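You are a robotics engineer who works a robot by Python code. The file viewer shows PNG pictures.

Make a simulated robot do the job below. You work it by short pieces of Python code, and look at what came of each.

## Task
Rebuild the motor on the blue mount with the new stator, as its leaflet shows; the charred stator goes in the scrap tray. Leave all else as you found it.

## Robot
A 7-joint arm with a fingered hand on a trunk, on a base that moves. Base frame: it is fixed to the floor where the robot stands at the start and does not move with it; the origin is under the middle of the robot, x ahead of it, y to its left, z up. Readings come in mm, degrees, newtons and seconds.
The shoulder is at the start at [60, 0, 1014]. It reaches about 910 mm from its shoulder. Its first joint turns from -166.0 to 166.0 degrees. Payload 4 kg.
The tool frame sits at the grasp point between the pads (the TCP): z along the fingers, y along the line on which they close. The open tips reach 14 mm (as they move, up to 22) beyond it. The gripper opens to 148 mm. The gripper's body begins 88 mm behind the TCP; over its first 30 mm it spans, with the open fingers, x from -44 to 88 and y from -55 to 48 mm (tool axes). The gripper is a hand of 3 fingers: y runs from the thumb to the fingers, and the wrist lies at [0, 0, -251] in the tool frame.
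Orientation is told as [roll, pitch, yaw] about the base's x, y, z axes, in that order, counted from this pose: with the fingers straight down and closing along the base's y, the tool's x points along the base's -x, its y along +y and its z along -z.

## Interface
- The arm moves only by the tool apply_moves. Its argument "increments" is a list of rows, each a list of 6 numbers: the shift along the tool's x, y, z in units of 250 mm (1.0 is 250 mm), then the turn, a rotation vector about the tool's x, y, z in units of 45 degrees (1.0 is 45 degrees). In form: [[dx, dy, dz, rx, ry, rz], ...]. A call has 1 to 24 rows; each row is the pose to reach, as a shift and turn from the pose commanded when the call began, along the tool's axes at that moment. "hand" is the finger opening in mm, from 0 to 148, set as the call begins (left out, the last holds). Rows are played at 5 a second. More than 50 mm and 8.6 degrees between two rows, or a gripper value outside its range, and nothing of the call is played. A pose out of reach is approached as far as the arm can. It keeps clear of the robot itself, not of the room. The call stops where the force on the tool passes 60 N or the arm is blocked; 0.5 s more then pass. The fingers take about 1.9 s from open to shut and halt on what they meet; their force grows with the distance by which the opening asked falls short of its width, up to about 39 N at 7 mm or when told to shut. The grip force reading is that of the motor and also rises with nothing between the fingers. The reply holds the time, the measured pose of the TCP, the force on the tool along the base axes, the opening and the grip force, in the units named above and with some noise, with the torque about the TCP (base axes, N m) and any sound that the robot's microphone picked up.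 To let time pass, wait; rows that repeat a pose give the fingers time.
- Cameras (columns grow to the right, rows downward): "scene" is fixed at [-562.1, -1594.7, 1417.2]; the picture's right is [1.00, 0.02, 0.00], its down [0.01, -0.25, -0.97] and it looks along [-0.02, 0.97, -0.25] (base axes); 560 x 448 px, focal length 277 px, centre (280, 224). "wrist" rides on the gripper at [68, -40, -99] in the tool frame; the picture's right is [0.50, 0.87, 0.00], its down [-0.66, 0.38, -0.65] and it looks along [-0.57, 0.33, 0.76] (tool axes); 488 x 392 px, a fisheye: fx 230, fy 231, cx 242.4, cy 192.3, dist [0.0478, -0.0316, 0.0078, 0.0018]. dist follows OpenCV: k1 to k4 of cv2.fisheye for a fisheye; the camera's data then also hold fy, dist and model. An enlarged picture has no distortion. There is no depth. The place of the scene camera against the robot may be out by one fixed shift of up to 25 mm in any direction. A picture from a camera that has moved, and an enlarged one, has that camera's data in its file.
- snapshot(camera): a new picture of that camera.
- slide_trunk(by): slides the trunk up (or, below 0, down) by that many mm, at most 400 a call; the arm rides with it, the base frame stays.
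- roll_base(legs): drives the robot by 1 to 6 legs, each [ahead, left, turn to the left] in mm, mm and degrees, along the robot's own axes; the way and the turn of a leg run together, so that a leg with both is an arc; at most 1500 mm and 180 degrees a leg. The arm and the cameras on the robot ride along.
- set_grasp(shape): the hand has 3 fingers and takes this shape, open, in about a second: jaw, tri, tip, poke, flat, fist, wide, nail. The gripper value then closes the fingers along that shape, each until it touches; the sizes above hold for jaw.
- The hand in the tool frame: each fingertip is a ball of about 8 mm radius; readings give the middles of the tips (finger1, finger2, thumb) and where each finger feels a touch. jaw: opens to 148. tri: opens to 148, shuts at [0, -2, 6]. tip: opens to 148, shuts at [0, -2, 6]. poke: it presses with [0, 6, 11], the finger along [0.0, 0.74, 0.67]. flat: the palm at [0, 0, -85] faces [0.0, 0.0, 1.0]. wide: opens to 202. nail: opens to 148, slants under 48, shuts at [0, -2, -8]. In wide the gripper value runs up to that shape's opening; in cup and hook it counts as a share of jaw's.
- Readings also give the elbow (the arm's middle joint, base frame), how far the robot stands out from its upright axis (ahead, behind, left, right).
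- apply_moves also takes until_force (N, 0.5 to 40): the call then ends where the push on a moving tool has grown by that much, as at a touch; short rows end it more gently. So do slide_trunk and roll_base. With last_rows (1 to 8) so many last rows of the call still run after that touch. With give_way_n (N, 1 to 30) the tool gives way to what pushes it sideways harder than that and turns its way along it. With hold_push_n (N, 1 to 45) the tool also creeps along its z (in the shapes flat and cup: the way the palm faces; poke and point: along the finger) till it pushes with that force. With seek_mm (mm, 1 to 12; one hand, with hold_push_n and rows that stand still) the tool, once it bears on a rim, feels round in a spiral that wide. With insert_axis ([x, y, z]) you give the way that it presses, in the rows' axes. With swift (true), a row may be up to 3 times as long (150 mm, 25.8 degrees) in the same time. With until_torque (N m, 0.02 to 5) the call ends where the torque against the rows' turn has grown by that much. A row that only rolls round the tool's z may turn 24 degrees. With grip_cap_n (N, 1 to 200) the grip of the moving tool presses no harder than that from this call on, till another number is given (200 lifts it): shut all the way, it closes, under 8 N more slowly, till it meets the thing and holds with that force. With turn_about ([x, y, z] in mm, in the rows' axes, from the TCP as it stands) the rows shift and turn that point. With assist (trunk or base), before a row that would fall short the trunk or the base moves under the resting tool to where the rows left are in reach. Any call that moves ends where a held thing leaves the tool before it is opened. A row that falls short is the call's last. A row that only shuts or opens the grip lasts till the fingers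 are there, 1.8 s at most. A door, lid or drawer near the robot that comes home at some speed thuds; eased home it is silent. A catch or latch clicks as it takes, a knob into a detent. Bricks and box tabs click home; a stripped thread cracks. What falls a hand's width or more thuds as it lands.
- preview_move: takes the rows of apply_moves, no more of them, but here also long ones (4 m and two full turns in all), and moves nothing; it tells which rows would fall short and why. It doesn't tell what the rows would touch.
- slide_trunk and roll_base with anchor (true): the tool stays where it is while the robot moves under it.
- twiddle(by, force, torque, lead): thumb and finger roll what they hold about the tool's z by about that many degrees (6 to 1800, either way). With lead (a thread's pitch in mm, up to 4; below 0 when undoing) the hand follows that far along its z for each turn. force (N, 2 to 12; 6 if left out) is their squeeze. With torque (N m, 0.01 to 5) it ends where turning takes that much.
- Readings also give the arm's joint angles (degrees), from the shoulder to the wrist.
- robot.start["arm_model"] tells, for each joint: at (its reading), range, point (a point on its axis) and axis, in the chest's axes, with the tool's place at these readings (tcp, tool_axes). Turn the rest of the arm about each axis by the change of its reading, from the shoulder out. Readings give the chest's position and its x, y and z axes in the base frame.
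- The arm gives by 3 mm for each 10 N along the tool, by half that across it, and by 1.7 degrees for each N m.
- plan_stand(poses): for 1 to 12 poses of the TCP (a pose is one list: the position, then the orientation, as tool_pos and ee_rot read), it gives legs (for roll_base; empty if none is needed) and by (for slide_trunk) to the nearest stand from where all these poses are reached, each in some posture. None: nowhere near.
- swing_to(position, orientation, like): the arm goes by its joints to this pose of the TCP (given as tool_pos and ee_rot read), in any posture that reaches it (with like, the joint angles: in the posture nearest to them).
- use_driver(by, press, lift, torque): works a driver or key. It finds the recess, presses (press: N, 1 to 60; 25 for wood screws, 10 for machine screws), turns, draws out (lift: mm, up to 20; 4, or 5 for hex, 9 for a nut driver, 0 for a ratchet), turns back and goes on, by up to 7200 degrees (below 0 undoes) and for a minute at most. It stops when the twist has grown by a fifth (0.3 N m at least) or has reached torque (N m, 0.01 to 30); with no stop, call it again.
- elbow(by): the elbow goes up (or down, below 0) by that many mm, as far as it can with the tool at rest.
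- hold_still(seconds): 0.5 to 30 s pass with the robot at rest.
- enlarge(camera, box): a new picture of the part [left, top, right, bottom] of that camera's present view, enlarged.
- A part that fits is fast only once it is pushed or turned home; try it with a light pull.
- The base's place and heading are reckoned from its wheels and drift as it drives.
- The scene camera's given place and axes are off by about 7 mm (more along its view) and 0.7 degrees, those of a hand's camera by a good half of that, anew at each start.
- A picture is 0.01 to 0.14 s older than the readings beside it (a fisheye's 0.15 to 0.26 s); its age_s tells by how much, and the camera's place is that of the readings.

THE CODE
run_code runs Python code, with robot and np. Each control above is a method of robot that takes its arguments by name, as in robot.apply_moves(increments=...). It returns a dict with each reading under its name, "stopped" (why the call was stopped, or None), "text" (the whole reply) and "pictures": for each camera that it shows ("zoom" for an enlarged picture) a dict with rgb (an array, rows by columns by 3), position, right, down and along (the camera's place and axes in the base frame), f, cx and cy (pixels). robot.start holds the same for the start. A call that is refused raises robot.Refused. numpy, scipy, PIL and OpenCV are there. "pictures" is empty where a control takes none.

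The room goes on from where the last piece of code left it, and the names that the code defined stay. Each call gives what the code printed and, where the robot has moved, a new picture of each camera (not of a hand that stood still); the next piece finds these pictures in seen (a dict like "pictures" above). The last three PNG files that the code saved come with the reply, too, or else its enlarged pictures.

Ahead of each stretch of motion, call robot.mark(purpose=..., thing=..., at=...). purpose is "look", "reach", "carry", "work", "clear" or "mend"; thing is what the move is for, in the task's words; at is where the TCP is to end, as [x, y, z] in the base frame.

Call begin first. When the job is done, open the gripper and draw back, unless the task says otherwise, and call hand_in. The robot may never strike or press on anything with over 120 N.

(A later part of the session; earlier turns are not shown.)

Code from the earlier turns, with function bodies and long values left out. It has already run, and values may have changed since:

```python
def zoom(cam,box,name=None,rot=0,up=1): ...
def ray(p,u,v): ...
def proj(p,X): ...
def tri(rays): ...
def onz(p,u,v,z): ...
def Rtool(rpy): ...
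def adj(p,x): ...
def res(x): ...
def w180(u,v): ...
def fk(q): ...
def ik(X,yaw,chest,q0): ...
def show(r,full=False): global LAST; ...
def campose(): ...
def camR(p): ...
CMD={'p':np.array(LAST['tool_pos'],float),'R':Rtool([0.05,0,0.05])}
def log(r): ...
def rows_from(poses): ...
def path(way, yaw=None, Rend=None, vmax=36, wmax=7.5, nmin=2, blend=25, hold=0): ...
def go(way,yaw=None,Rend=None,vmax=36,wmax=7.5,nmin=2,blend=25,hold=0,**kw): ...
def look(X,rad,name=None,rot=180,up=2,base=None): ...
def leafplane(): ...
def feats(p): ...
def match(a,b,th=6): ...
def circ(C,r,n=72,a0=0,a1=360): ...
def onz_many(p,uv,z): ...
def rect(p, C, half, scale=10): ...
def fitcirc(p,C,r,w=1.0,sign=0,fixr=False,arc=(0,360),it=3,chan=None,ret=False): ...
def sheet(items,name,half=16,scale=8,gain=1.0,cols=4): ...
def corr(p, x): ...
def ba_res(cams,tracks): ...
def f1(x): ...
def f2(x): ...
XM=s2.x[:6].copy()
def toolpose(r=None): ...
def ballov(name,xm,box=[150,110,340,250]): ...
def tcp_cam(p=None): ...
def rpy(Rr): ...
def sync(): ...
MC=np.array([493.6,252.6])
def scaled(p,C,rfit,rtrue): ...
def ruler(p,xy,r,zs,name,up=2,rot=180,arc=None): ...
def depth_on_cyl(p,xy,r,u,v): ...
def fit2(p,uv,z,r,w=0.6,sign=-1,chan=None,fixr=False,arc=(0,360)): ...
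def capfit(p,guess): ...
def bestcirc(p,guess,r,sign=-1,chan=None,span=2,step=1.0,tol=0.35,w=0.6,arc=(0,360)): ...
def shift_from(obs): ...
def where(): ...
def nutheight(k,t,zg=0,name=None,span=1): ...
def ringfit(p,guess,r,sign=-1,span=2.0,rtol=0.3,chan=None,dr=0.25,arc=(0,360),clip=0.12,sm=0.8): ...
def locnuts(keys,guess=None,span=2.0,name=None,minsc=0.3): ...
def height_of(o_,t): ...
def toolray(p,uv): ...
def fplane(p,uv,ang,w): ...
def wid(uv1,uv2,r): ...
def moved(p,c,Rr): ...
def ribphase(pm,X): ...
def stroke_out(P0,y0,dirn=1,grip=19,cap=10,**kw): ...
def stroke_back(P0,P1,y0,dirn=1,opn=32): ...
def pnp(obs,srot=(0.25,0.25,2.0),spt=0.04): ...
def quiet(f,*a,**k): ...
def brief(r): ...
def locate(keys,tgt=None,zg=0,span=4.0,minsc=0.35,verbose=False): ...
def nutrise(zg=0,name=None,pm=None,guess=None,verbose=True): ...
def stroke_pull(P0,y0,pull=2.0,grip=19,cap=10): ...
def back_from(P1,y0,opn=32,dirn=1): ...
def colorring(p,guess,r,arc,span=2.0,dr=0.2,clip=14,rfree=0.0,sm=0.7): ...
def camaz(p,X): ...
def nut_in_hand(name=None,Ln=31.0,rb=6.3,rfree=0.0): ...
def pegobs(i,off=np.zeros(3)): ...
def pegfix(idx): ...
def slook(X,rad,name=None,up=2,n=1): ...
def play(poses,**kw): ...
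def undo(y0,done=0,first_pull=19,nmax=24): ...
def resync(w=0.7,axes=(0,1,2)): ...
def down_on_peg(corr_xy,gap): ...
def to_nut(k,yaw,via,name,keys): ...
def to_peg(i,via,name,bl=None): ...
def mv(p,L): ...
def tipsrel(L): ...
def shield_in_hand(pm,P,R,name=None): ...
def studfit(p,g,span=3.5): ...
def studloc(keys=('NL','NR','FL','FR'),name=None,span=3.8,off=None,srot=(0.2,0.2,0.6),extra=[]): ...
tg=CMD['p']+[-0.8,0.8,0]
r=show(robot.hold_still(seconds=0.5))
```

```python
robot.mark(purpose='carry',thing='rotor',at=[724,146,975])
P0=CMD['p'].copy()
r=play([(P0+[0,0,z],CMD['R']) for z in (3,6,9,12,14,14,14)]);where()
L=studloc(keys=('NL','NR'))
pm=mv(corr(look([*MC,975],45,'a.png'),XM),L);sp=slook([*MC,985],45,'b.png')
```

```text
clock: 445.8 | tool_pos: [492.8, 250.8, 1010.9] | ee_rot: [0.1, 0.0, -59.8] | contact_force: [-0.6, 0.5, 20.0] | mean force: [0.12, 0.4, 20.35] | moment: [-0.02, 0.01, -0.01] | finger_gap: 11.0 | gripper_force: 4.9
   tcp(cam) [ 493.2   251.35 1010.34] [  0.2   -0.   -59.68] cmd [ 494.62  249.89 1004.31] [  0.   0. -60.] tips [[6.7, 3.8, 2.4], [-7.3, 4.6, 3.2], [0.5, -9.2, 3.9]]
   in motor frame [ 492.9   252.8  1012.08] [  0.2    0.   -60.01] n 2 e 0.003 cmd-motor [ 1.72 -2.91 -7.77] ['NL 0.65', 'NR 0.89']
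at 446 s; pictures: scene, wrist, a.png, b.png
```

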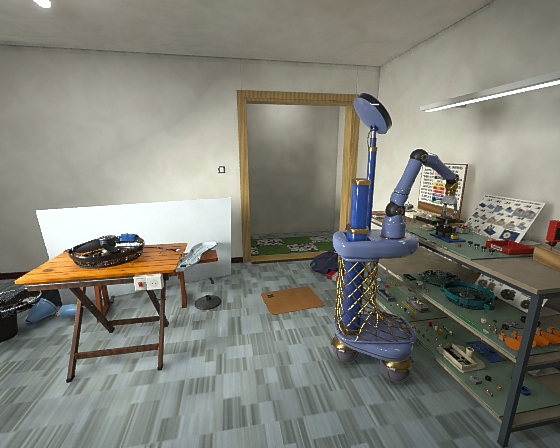

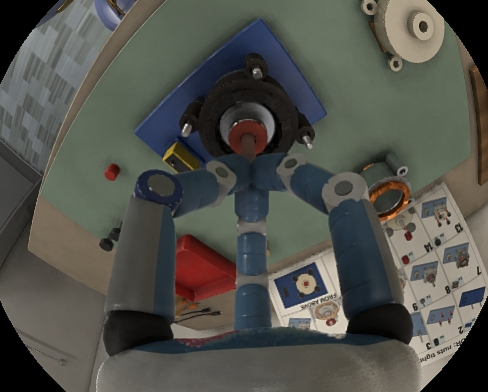

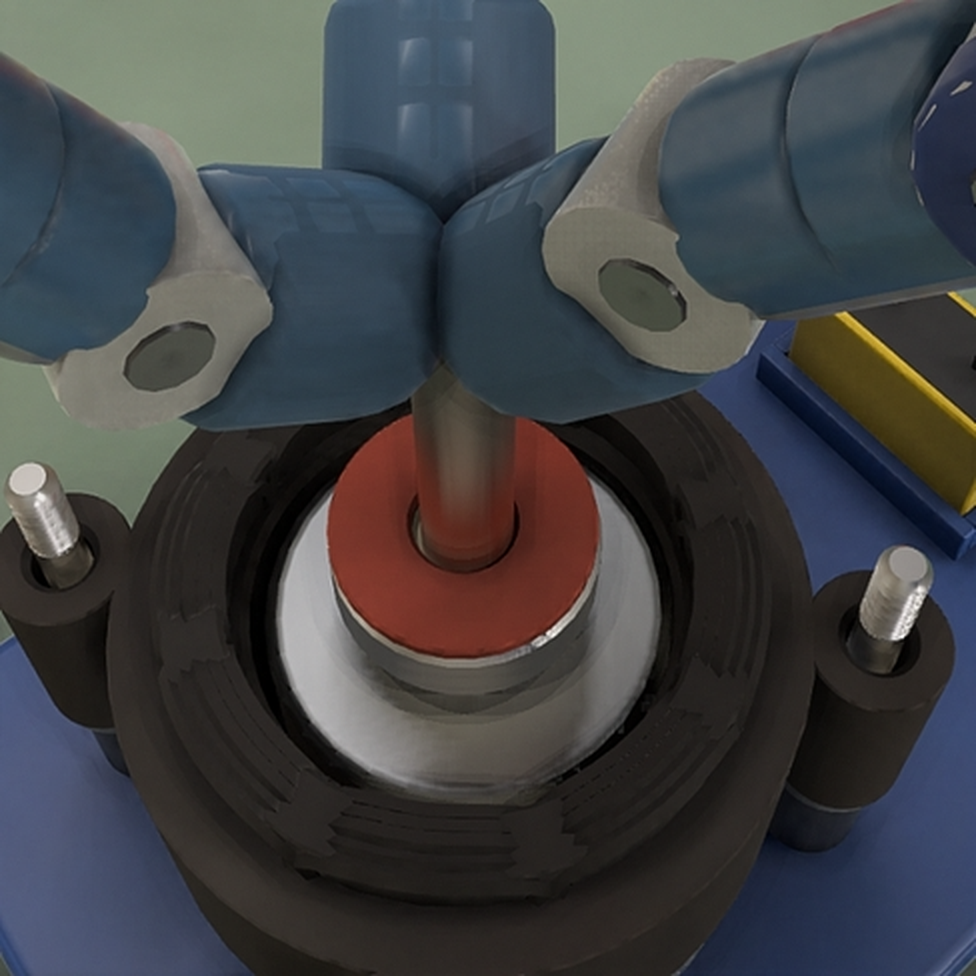

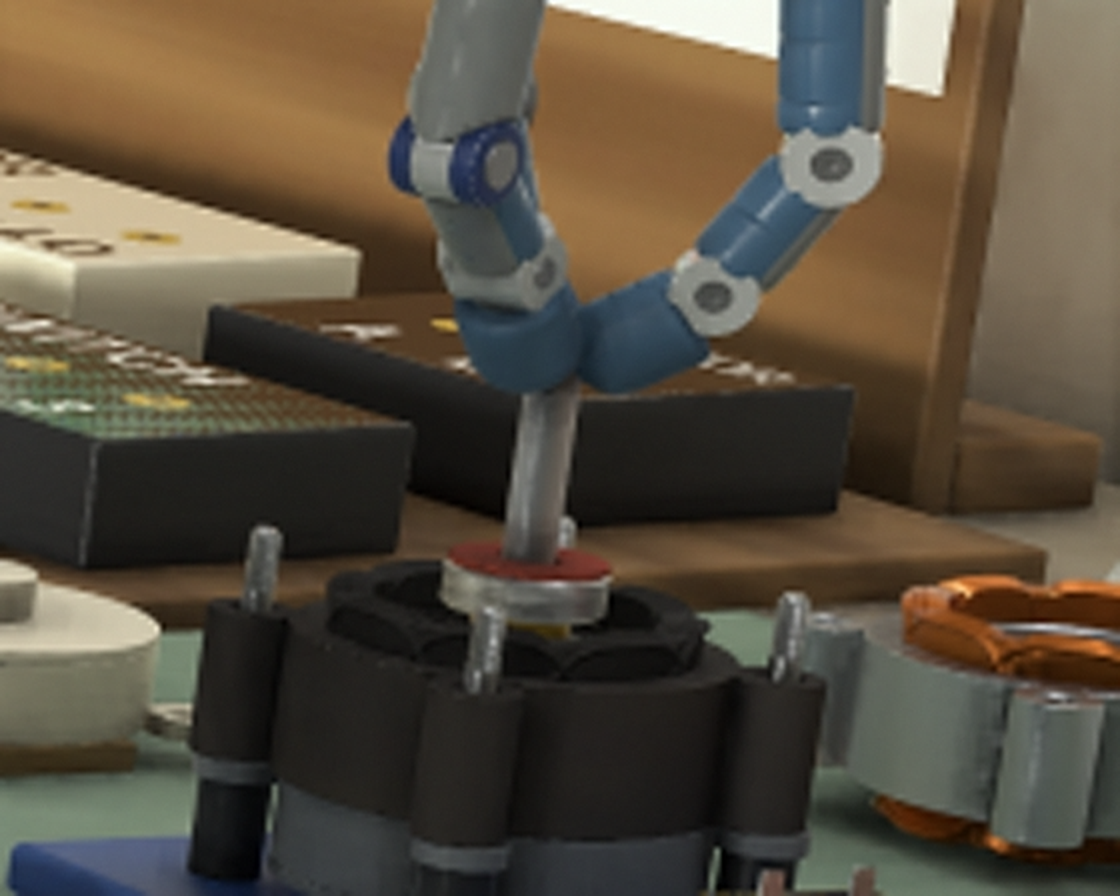

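```python
robot.mark(purpose='mend',thing='rotor',at=[494.6,249.9,979])
r=play([(CMD['p'],CMD['R'])]*2,hand=22);where()
r=go(CMD['p']+[0,0,-25],vmax=10,hold=1);where()
L=studloc(keys=('NL','NR'))
psf=mv(corr(look([*MC,990],26,'a.png'),XM),L);sh=colorring(psf,[*MC,1000.0],3.95,(0,354),span=3,rfree=0.1);print('shaft',sh,'offset',sh[0]-L['P'])
```

```text
clock: 448.1 | tool_pos: [494.8, 252.4, 1013.7] | ee_rot: [0.0, 0.1, -59.8] | contact_force: [-0.4, 0.3, 0.1] | mean force: [0.22, -0.13, 0.95] | moment: [0.02, 0.0, 0.01] | finger_gap: 22.9 | gripper_force: 0.0
   tcp(cam) [ 496.05  251.04 1014.57] [  0.     0.02 -59.75] cmd [ 494.62  249.89 1004.31] [  0.   0. -60.] tips [[15.6, 9.0, 5.9], [-15.9, 10.1, 6.1], [-0.2, -18.9, 5.7]]
clock: 449.2 | tool_pos: [493.9, 250.6, 979.7] | ee_rot: [-0.1, 0.1, -59.8] | contact_force: [0.7, -0.7, -0.2] | moment: [-0.01, -0.01, -0.01] | finger_gap: 22.7 | gripper_force: 0.1
   tcp(cam) [494.69 252.03 978.33] [ -0.07   0.11 -59.72] cmd [494.62 249.89 979.31] [  0.   0. -60.] tips [[15.6, 9.0, 5.9], [-15.9, 10.1, 6.1], [-0.2, -18.9, 5.7]]
   in motor frame [493.86 253.38 980.62] [ -0.06   0.12 -60.1 ] n 2 e 0.003 cmd-motor [ 0.76 -3.49 -1.3 ] ['NL 0.89', 'NR 0.81']
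shaft (array([ 494.31,  251.74, 1000.  ]), np.float64(4.064), np.float64(0.91)) offset [ 0.45 -1.64 19.38]
at 449 s; pictures: scene, wrist, a.png
```

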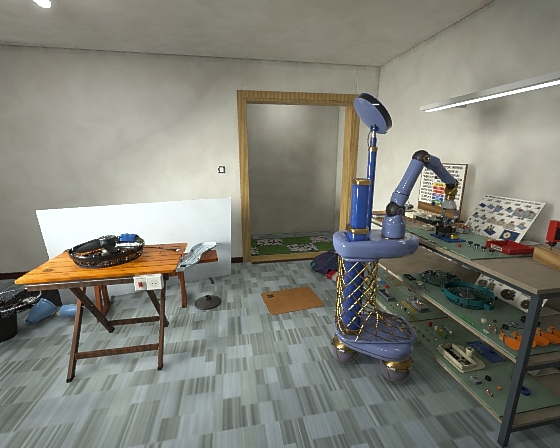

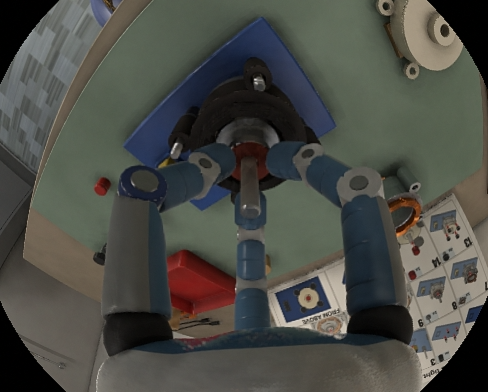

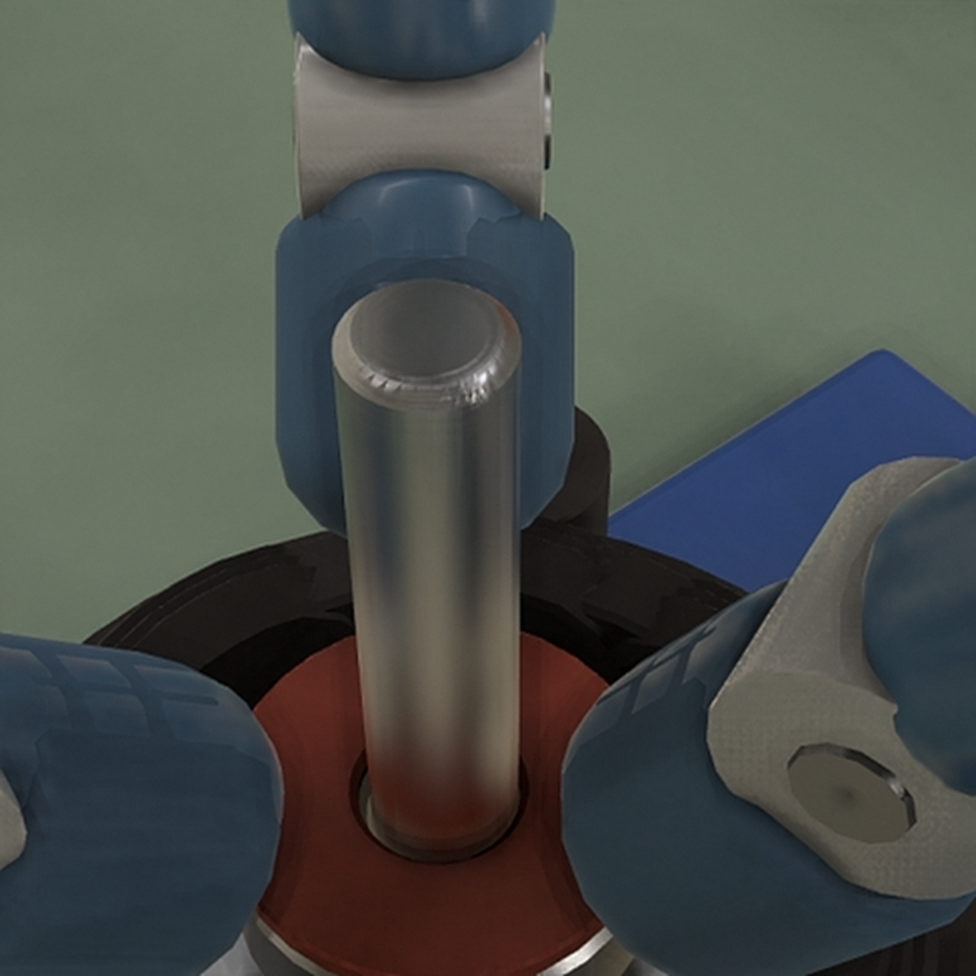

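```python
r=play([(CMD['p']+[-0.3,-0.5,0],CMD['R'])]*5,hand=9.5,grip_cap_n=4);where()
look([*MC,980],32,'a.png');
```

```text
clock: 451.3 | tool_pos: [494.9, 250.4, 978.6] | ee_rot: [0.0, 0.1, -59.8] | contact_force: [-0.1, 1.1, 0.6] | mean force: [0.19, 0.22, 1.04] | moment: [0.01, -0.01, -0.01] | finger_gap: 8.7 | gripper_force: 2.3 | touch: [[4.5, 3.0, 4.6], [-4.6, 2.2, 4.9], [0.6, -5.4, 4.7]]
   tcp(cam) [493.83 250.5  977.83] [  0.03   0.16 -59.8 ] cmd [494.32 249.39 979.31] [  0.   0. -60.] tips [[7.5, 4.0, 5.2], [-9.0, 5.5, 4.5], [-0.7, -10.3, 4.9]]
at 451 s; pictures: scene, wrist, a.png
```

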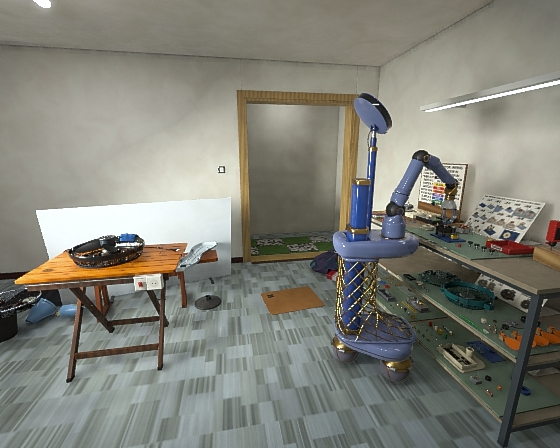

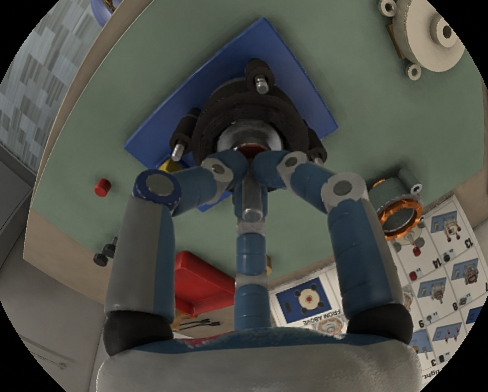

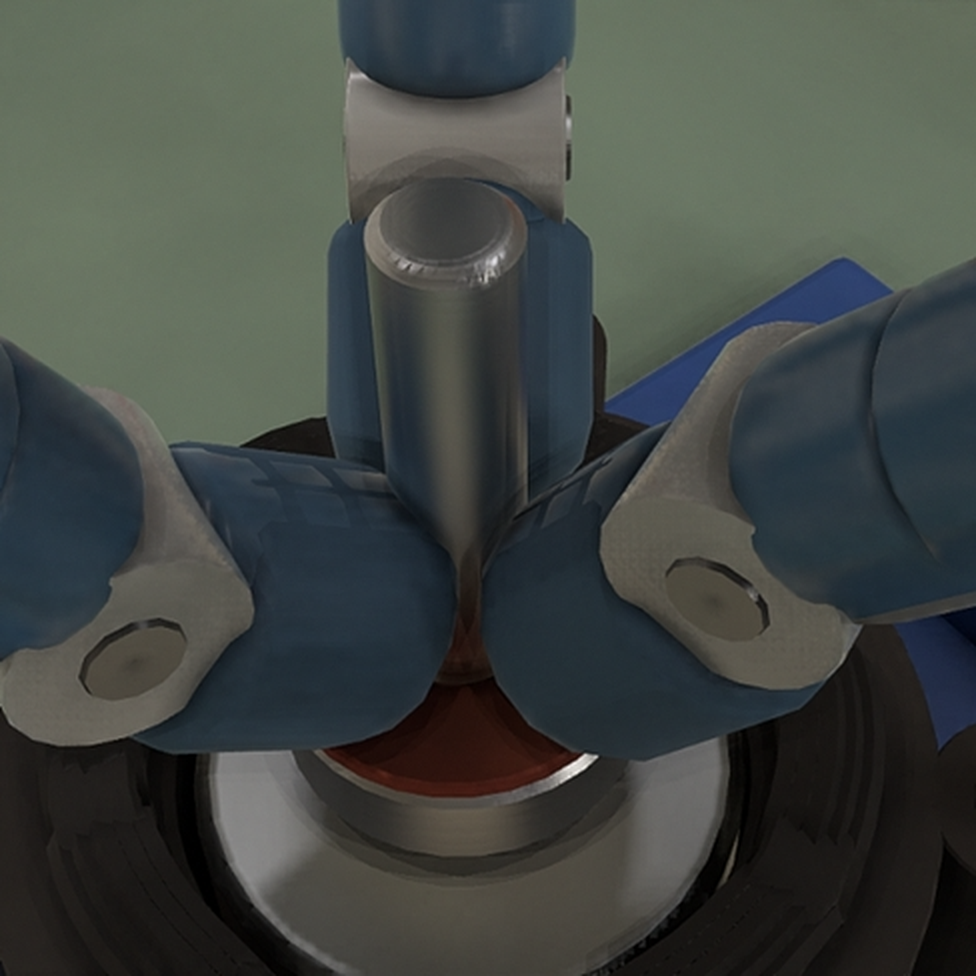

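```python
robot.mark(purpose='carry',thing='rotor',at=[724,146,960])
P0=CMD['p'].copy()
r=play([(P0+[0,0,z],CMD['R']) for z in (1.5,4,6.5,8,8,8)]);where()
L=studloc(keys=('NL','NR'))
pm=mv(corr(look([*MC,975],45,'a.png'),XM),L);sp=slook([*MC,985],45,'b.png')
print('shaft top',[ (z,colorring(pm,[*MC,z],3.95,(0,354),span=2.5)) for z in (1000,1004,1008)])
```

```text
clock: 452.7 | tool_pos: [493.5, 250.4, 987.0] | ee_rot: [0.0, 0.1, -59.8] | contact_force: [-0.1, -0.2, -0.6] | mean force: [-0.04, -0.28, -0.44] | moment: [-0.01, -0.01, 0.02] | finger_gap: 8.6 | gripper_force: 0.5 | touch: [[3.3, 1.7, 5.8], [-4.9, 2.3, 4.6], [-0.8, -4.9, 6.6]]
   tcp(cam) [494.55 251.67 987.2 ] [  0.09   0.05 -59.74] cmd [494.32 249.39 987.31] [  0.   0. -60.] tips [[9.1, 4.6, 5.9], [-10.3, 5.6, 4.3], [0.5, -13.0, 6.5]]
   in motor frame [492.89 252.98 986.93] [  0.09   0.06 -60.03] n 2 e 0.003 cmd-motor [ 1.43 -3.59  0.38] ['NL 0.53', 'NR 0.82']
shaft top [(1000, (array([ 494.49,  251.66, 1000.  ]), np.float64(3.95), np.float64(0.86))), (1004, (array([ 491.17,  253.4 , 1004.  ]), np.float64(3.95), np.float64(0.85))), (1008, (array([ 496.02,  251.29, 1008.  ]), np.float64(3.95), np.float64(0.61)))]
at 453 s; pictures: scene, wrist, a.png, b.png
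```

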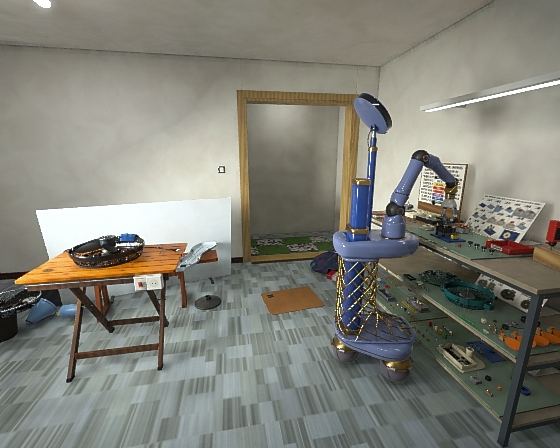

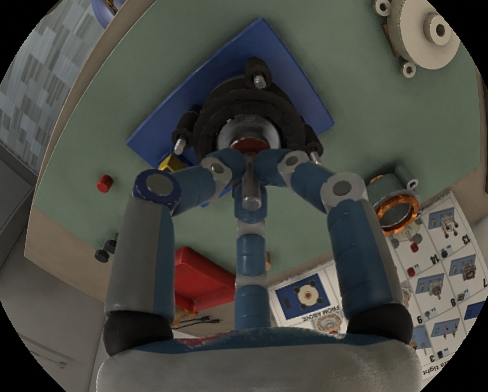

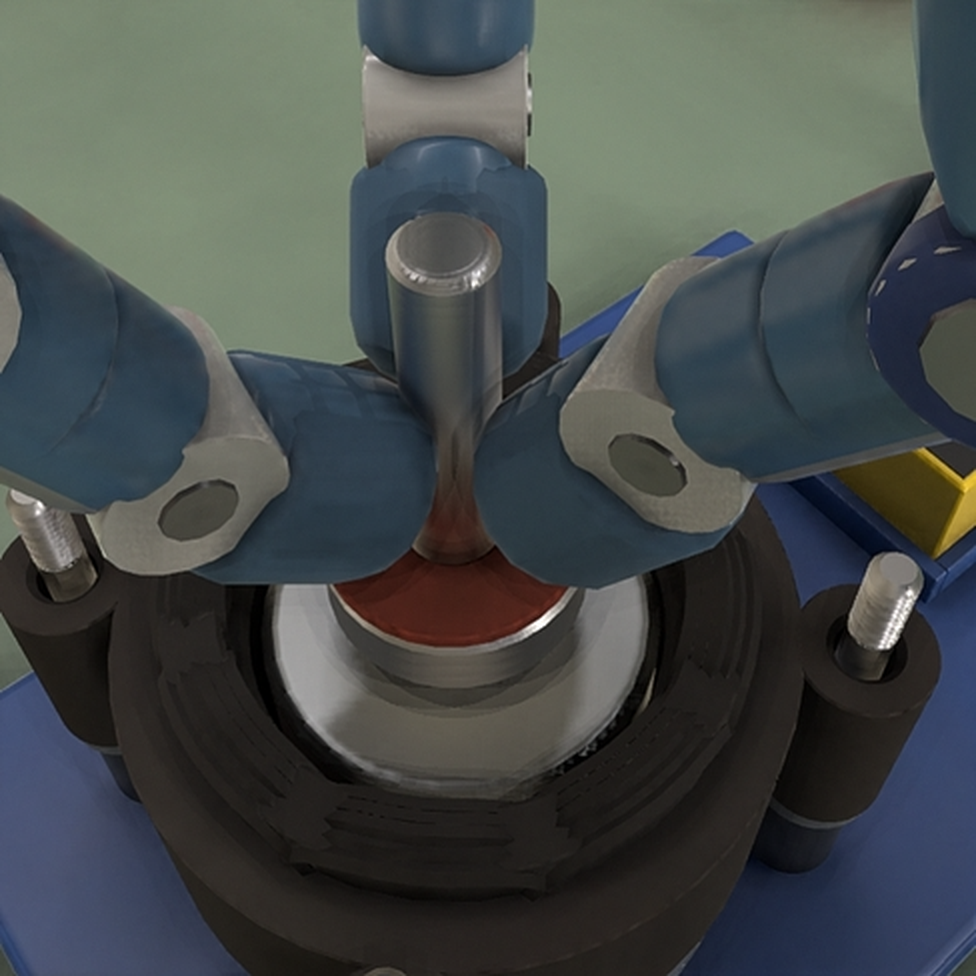

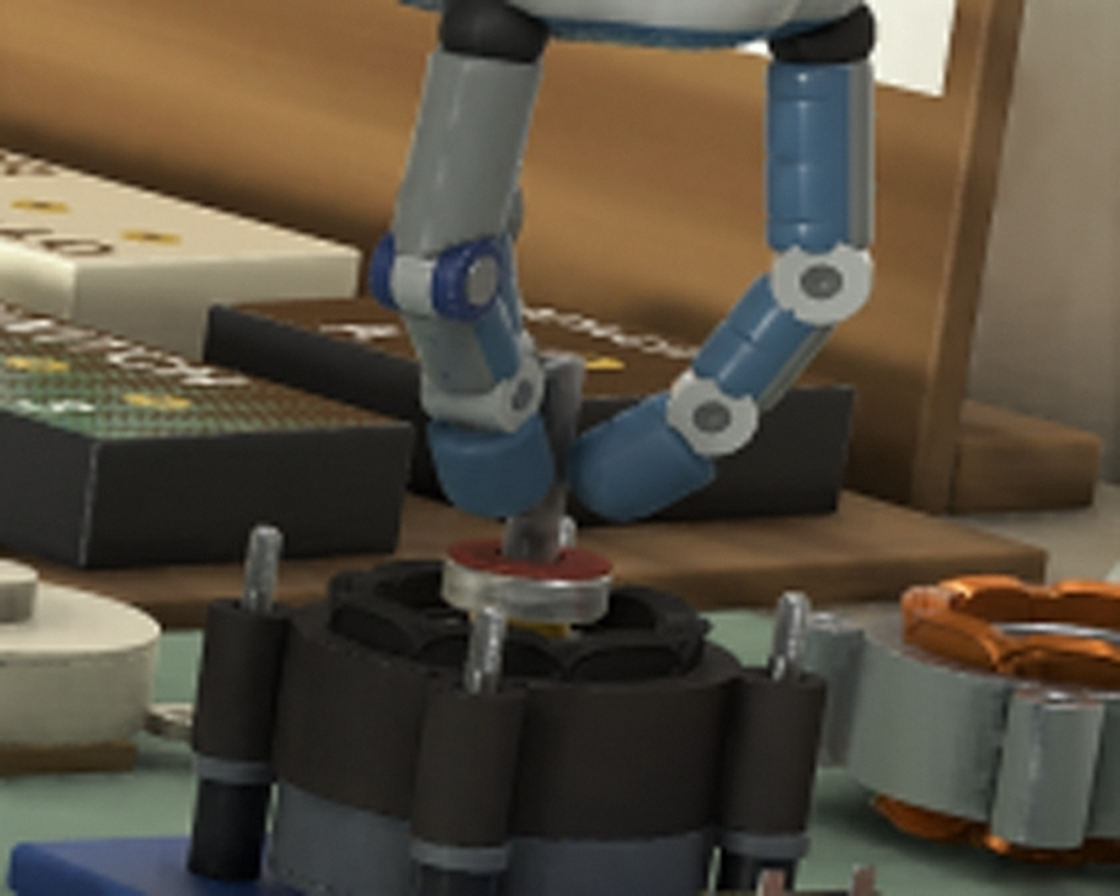

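```python
robot.mark(purpose='mend',thing='rotor',at=[494.3,249.4,978])
P0=CMD['p'].copy()
r=play([(P0-[0,0,z],CMD['R']) for z in (0,3,7,9.5)],hand=16);where()
r=play([(CMD['p'],CMD['R'])]*5,hand=6.5,grip_cap_n=6);where()
look([*MC,980],32,'a.png');
```

```text
clock: 454.5 | tool_pos: [493.9, 251.0, 976.7] | ee_rot: [-0.1, 0.1, -59.8] | contact_force: [0.5, -0.2, 0.4] | moment: [0.04, -0.01, 0.04] | finger_gap: 15.7 | gripper_force: 0.0
   tcp(cam) [494.93 249.98 977.61] [  0.05   0.11 -59.77] cmd [494.32 249.39 977.81] [  0.   0. -60.] tips [[13.8, 7.9, 5.5], [-13.8, 8.2, 6.2], [0.4, -14.8, 5.5]]
clock: 456.4 | tool_pos: [494.0, 251.0, 976.7] | ee_rot: [0.0, 0.1, -59.8] | contact_force: [0.3, 0.6, 0.2] | mean force: [0.08, -0.13, -0.17] | moment: [0.02, 0.0, 0.0] | finger_gap: 10.5 | gripper_force: 4.9 | touch: [[4.1, 2.1, 5.6], [-5.5, 1.8, 4.7], [0.5, -5.5, 5.6]]
   tcp(cam) [495.1  250.03 977.54] [  0.09   0.11 -59.76] cmd [494.32 249.39 977.81] [  0.   0. -60.] tips [[9.2, 4.8, 4.5], [-9.6, 4.5, 4.8], [-0.2, -12.3, 4.7]]
at 456 s; pictures: scene, wrist, a.png
```

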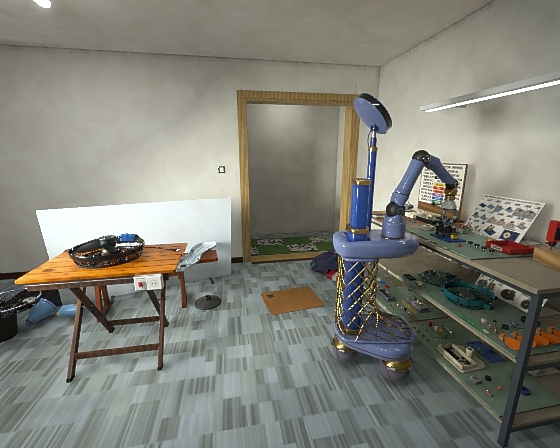

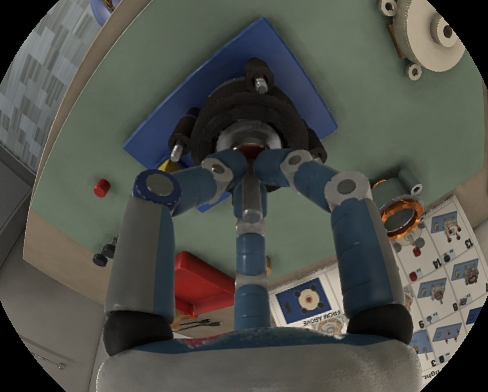

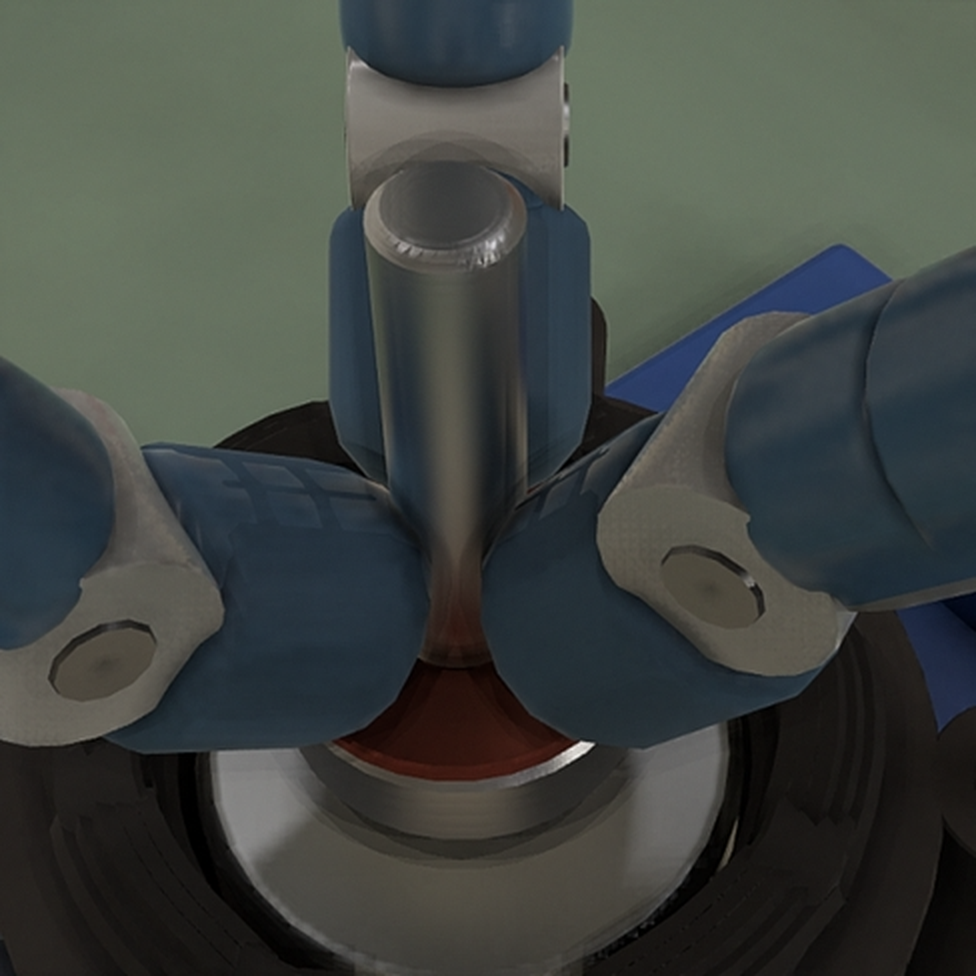

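```python
robot.mark(purpose='carry',thing='rotor',at=[724,146,960])
P0=CMD['p'].copy()
r=play([(P0+[0,0,z],CMD['R']) for z in (1.5,4,6.5,8,8,8)]);where()
L=studloc(keys=('NL','NR'))
pm=mv(corr(look([*MC,975],45,'a.png'),XM),L);sp=slook([*MC,985],45,'b.png')
print('shaft top',[ (z,colorring(pm,[*MC,z],3.95,(0,354),span=2.5)) for z in (1000,1004,1008)])
```

```text
clock: 457.9 | tool_pos: [494.8, 250.4, 985.7] | ee_rot: [0.0, 0.1, -59.8] | contact_force: [-0.1, -0.2, -1.3] | mean force: [0.03, -0.03, -2.26] | moment: [0.01, 0.03, -0.01] | finger_gap: 7.8 | gripper_force: 5.9 | touch: [[3.2, 1.8, 4.2], [-3.9, 1.2, 4.2], [0.3, -5.9, 5.7]]
   tcp(cam) [495.51 250.4  984.65] [  0.06   0.08 -59.72] cmd [494.32 249.39 985.81] [  0.   0. -60.] tips [[7.4, 4.5, 4.1], [-7.5, 4.0, 4.3], [-1.0, -10.3, 5.1]]
   in motor frame [493.35 252.29 984.61] [  0.06   0.08 -59.72] n 1 e 0.0 cmd-motor [ 0.97 -2.9   1.2 ] ['NL 0.34', 'NR 0.82']
shaft top [(1000, (array([ 492.77,  251.85, 1000.  ]), np.float64(3.95), np.float64(0.89))), (1004, (array([ 496.22,  250.51, 1004.  ]), np.float64(3.95), np.float64(0.7))), (1008, (array([ 492.43,  252.69, 1008.  ]), np.float64(3.95), np.float64(0.66)))]
at 458 s; pictures: scene, wrist, a.png, b.png
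```

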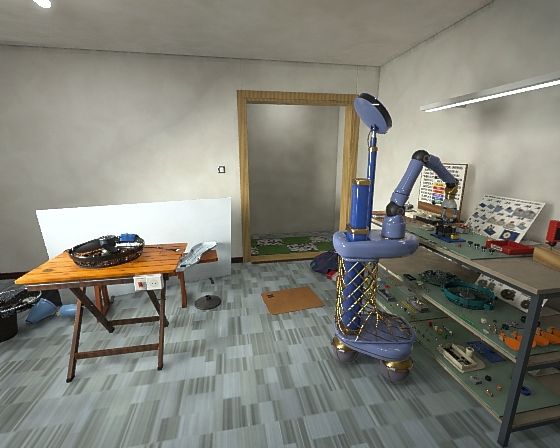

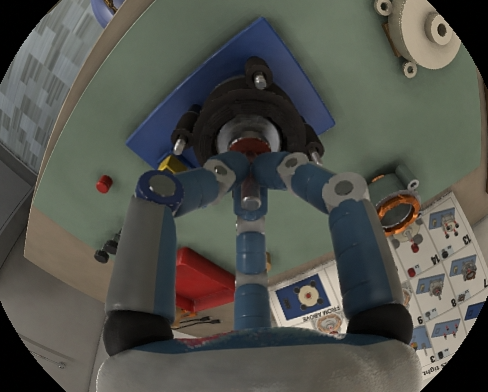

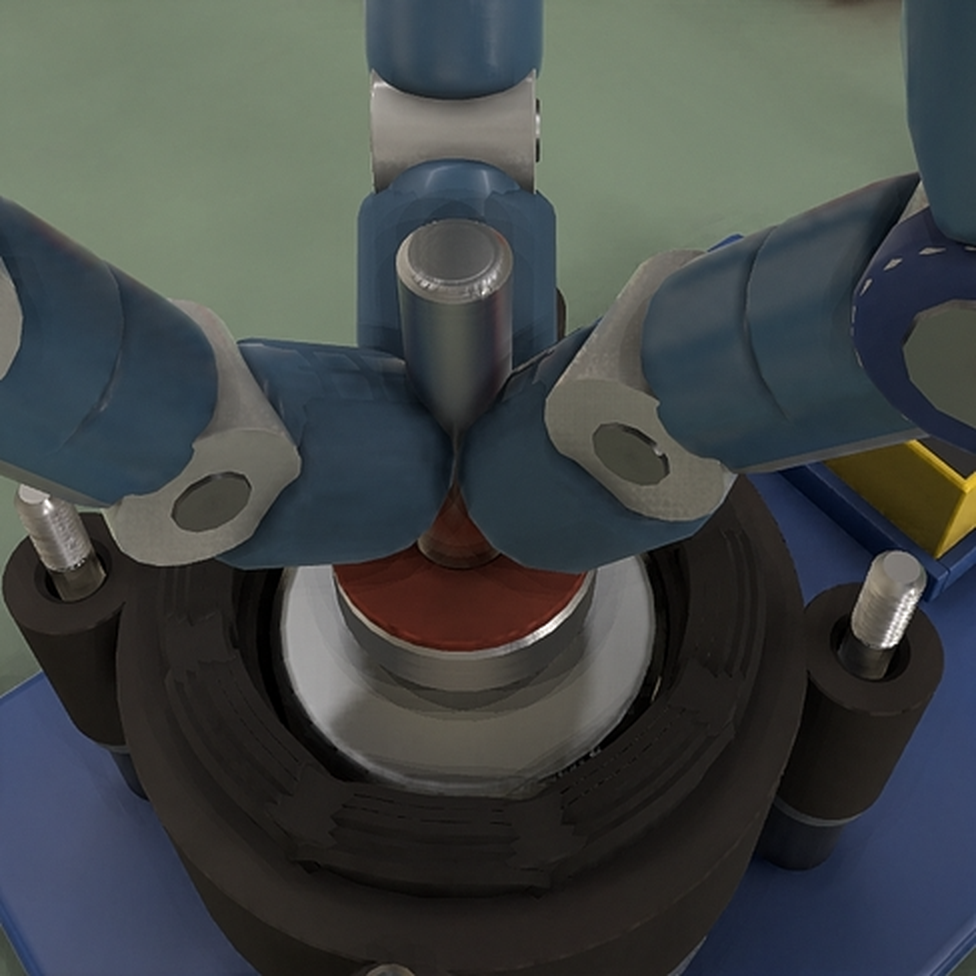

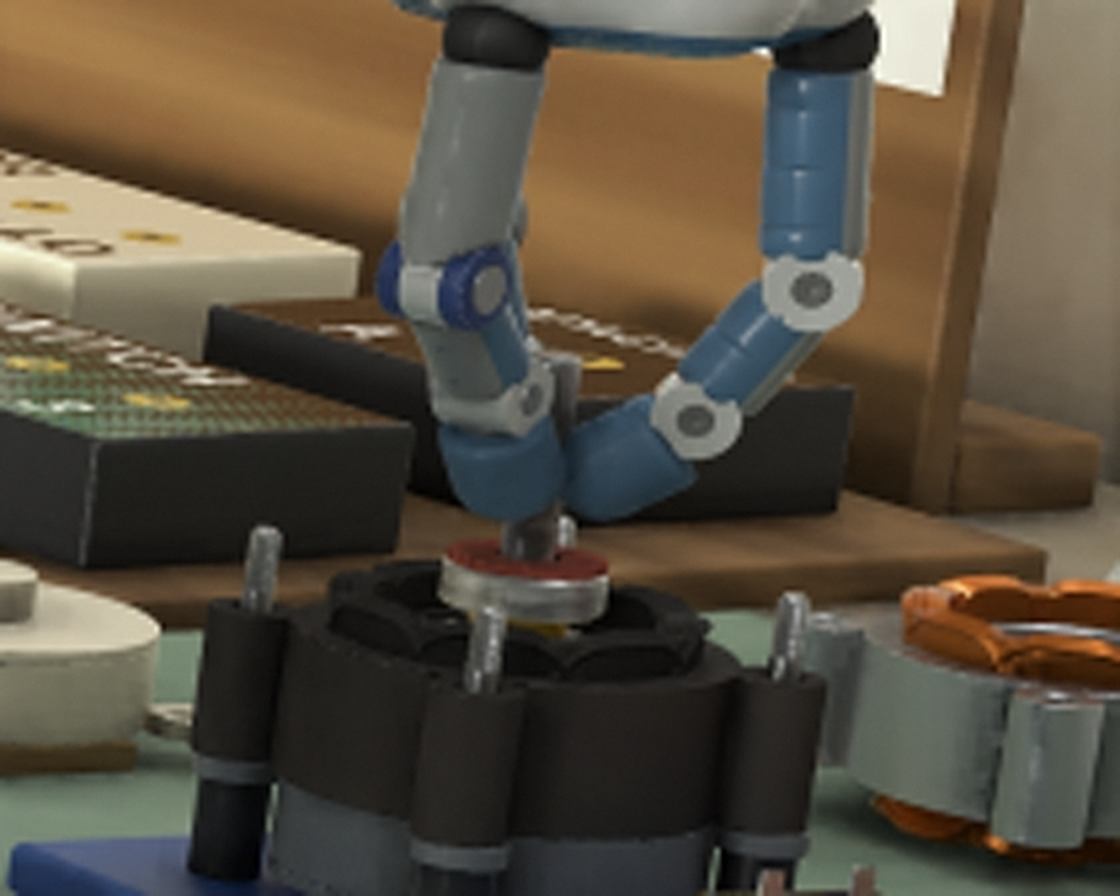

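```python
robot.mark(purpose='mend',thing='rotor',at=[494.3,249.4,977])
P0=CMD['p'].copy()
r=play([(P0-[0,0,z],CMD['R']) for z in (0,3,6.5,8.5)],hand=15);where()
r=play([(CMD['p'],CMD['R'])]*5,hand=3,grip_cap_n=12);where()
look([*MC,980],32,'a.png');
```

```text
clock: 459.6 | tool_pos: [494.4, 251.6, 976.2] | ee_rot: [-0.1, 0.1, -59.8] | contact_force: [-0.8, -0.6, 0.0] | moment: [0.02, 0.0, 0.0] | finger_gap: 14.7 | gripper_force: 0.0
   tcp(cam) [494.97 251.   977.87] [ -0.     0.11 -59.9 ] cmd [494.32 249.39 977.31] [  0.   0. -60.] tips [[12.9, 6.5, 5.7], [-13.5, 8.0, 5.7], [-0.1, -15.2, 5.8]]
clock: 461.2 | tool_pos: [495.8, 250.0, 975.8] | ee_rot: [0.0, 0.1, -59.8] | contact_force: [-0.4, -1.4, 0.7] | mean force: [-0.16, 0.09, 0.17] | moment: [0.01, 0.01, 0.03] | finger_gap: 5.2 | gripper_force: 12.0 | touch: [[4.3, 2.5, 5.2], [-4.6, 2.3, 5.3], [0.7, -4.3, 5.0]]
   tcp(cam) [494.54 250.6  976.35] [  0.09   0.01 -59.82] cmd [494.32 249.39 977.31] [  0.   0. -60.] tips [[8.7, 4.7, 5.2], [-9.6, 4.1, 4.8], [0.8, -8.4, 5.0]]
at 461 s; pictures: scene, wrist, a.png
```

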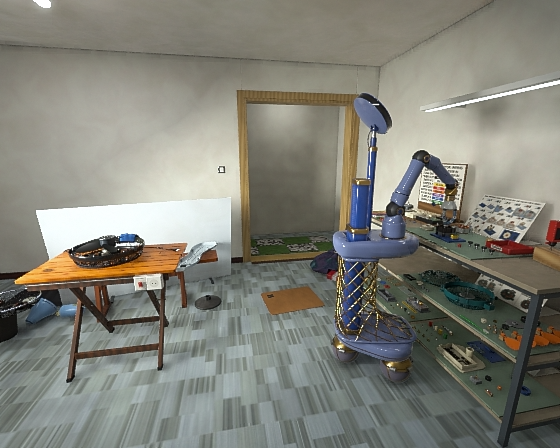

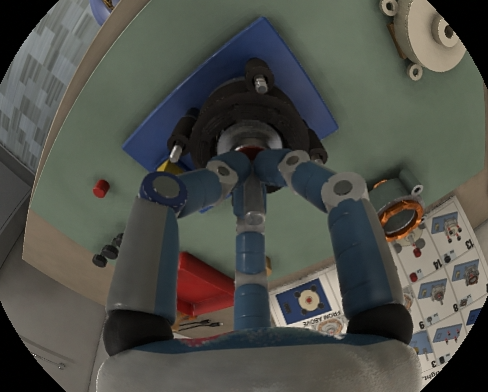

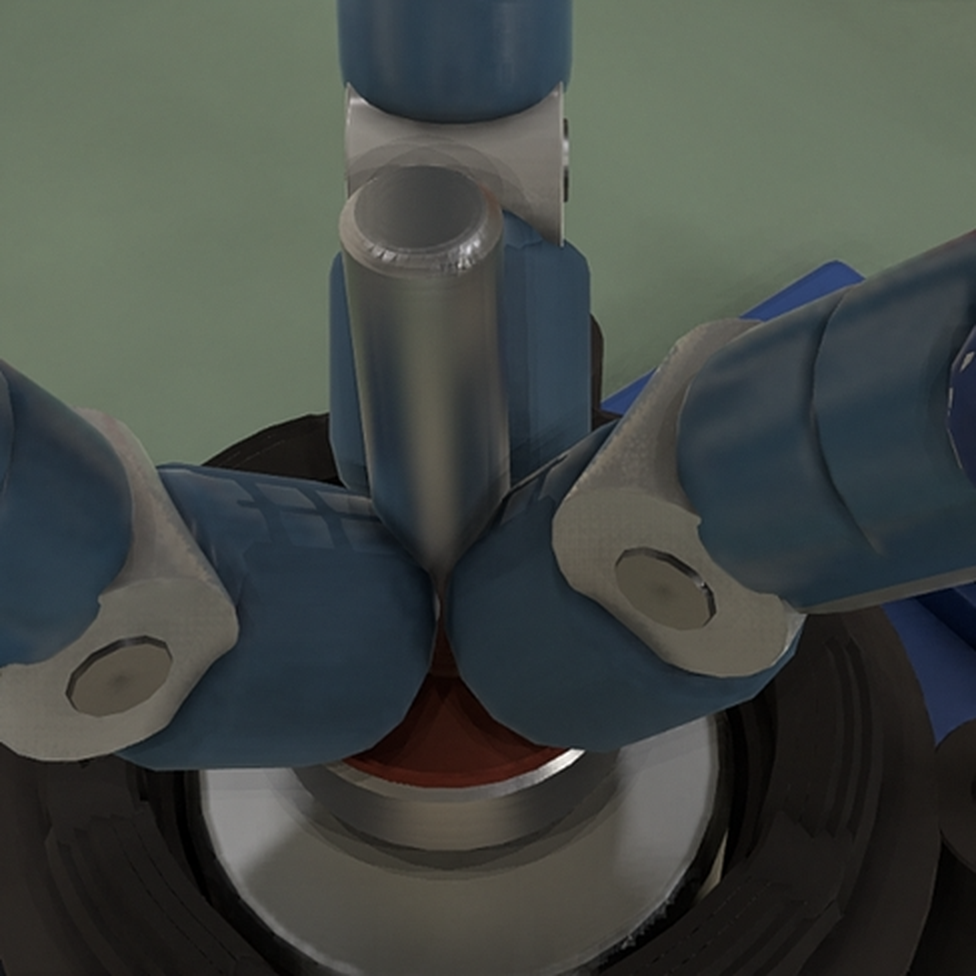

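```python
import inspect
robot.mark(purpose='carry',thing='rotor',at=[724,146.6,985])
pa=look([MC[0],MC[1],965],45,'a.png')
P0=CMD['p'].copy()
r=go(P0+[0,0,9],vmax=3,hold=3)
where()
pb=look([MC[0],MC[1],965],45,'b.png')
```

```text
clock: 462.7 | tool_pos: [489.1, 248.3, 986.5] | ee_rot: [-0.1, 0.1, -59.8] | contact_force: [-6.5, -4.4, 2.4] | moment: [0.03, -0.03, -0.01] | finger_gap: 5.0 | gripper_force: 11.9 | stopped in row 6: the held thing left the tool; the commanded pose is now the measured one
   tcp(cam) [492.1  249.04 986.54] [  0.01   0.06 -59.8 ] cmd [494.32 249.39 986.31] [  0.   0. -60.] tips [[5.5, 0.0, 2.3], [-4.3, -0.7, 3.5], [0.8, -8.4, 5.0]]
at 464 s; pictures: scene, wrist, a.png, b.png
```

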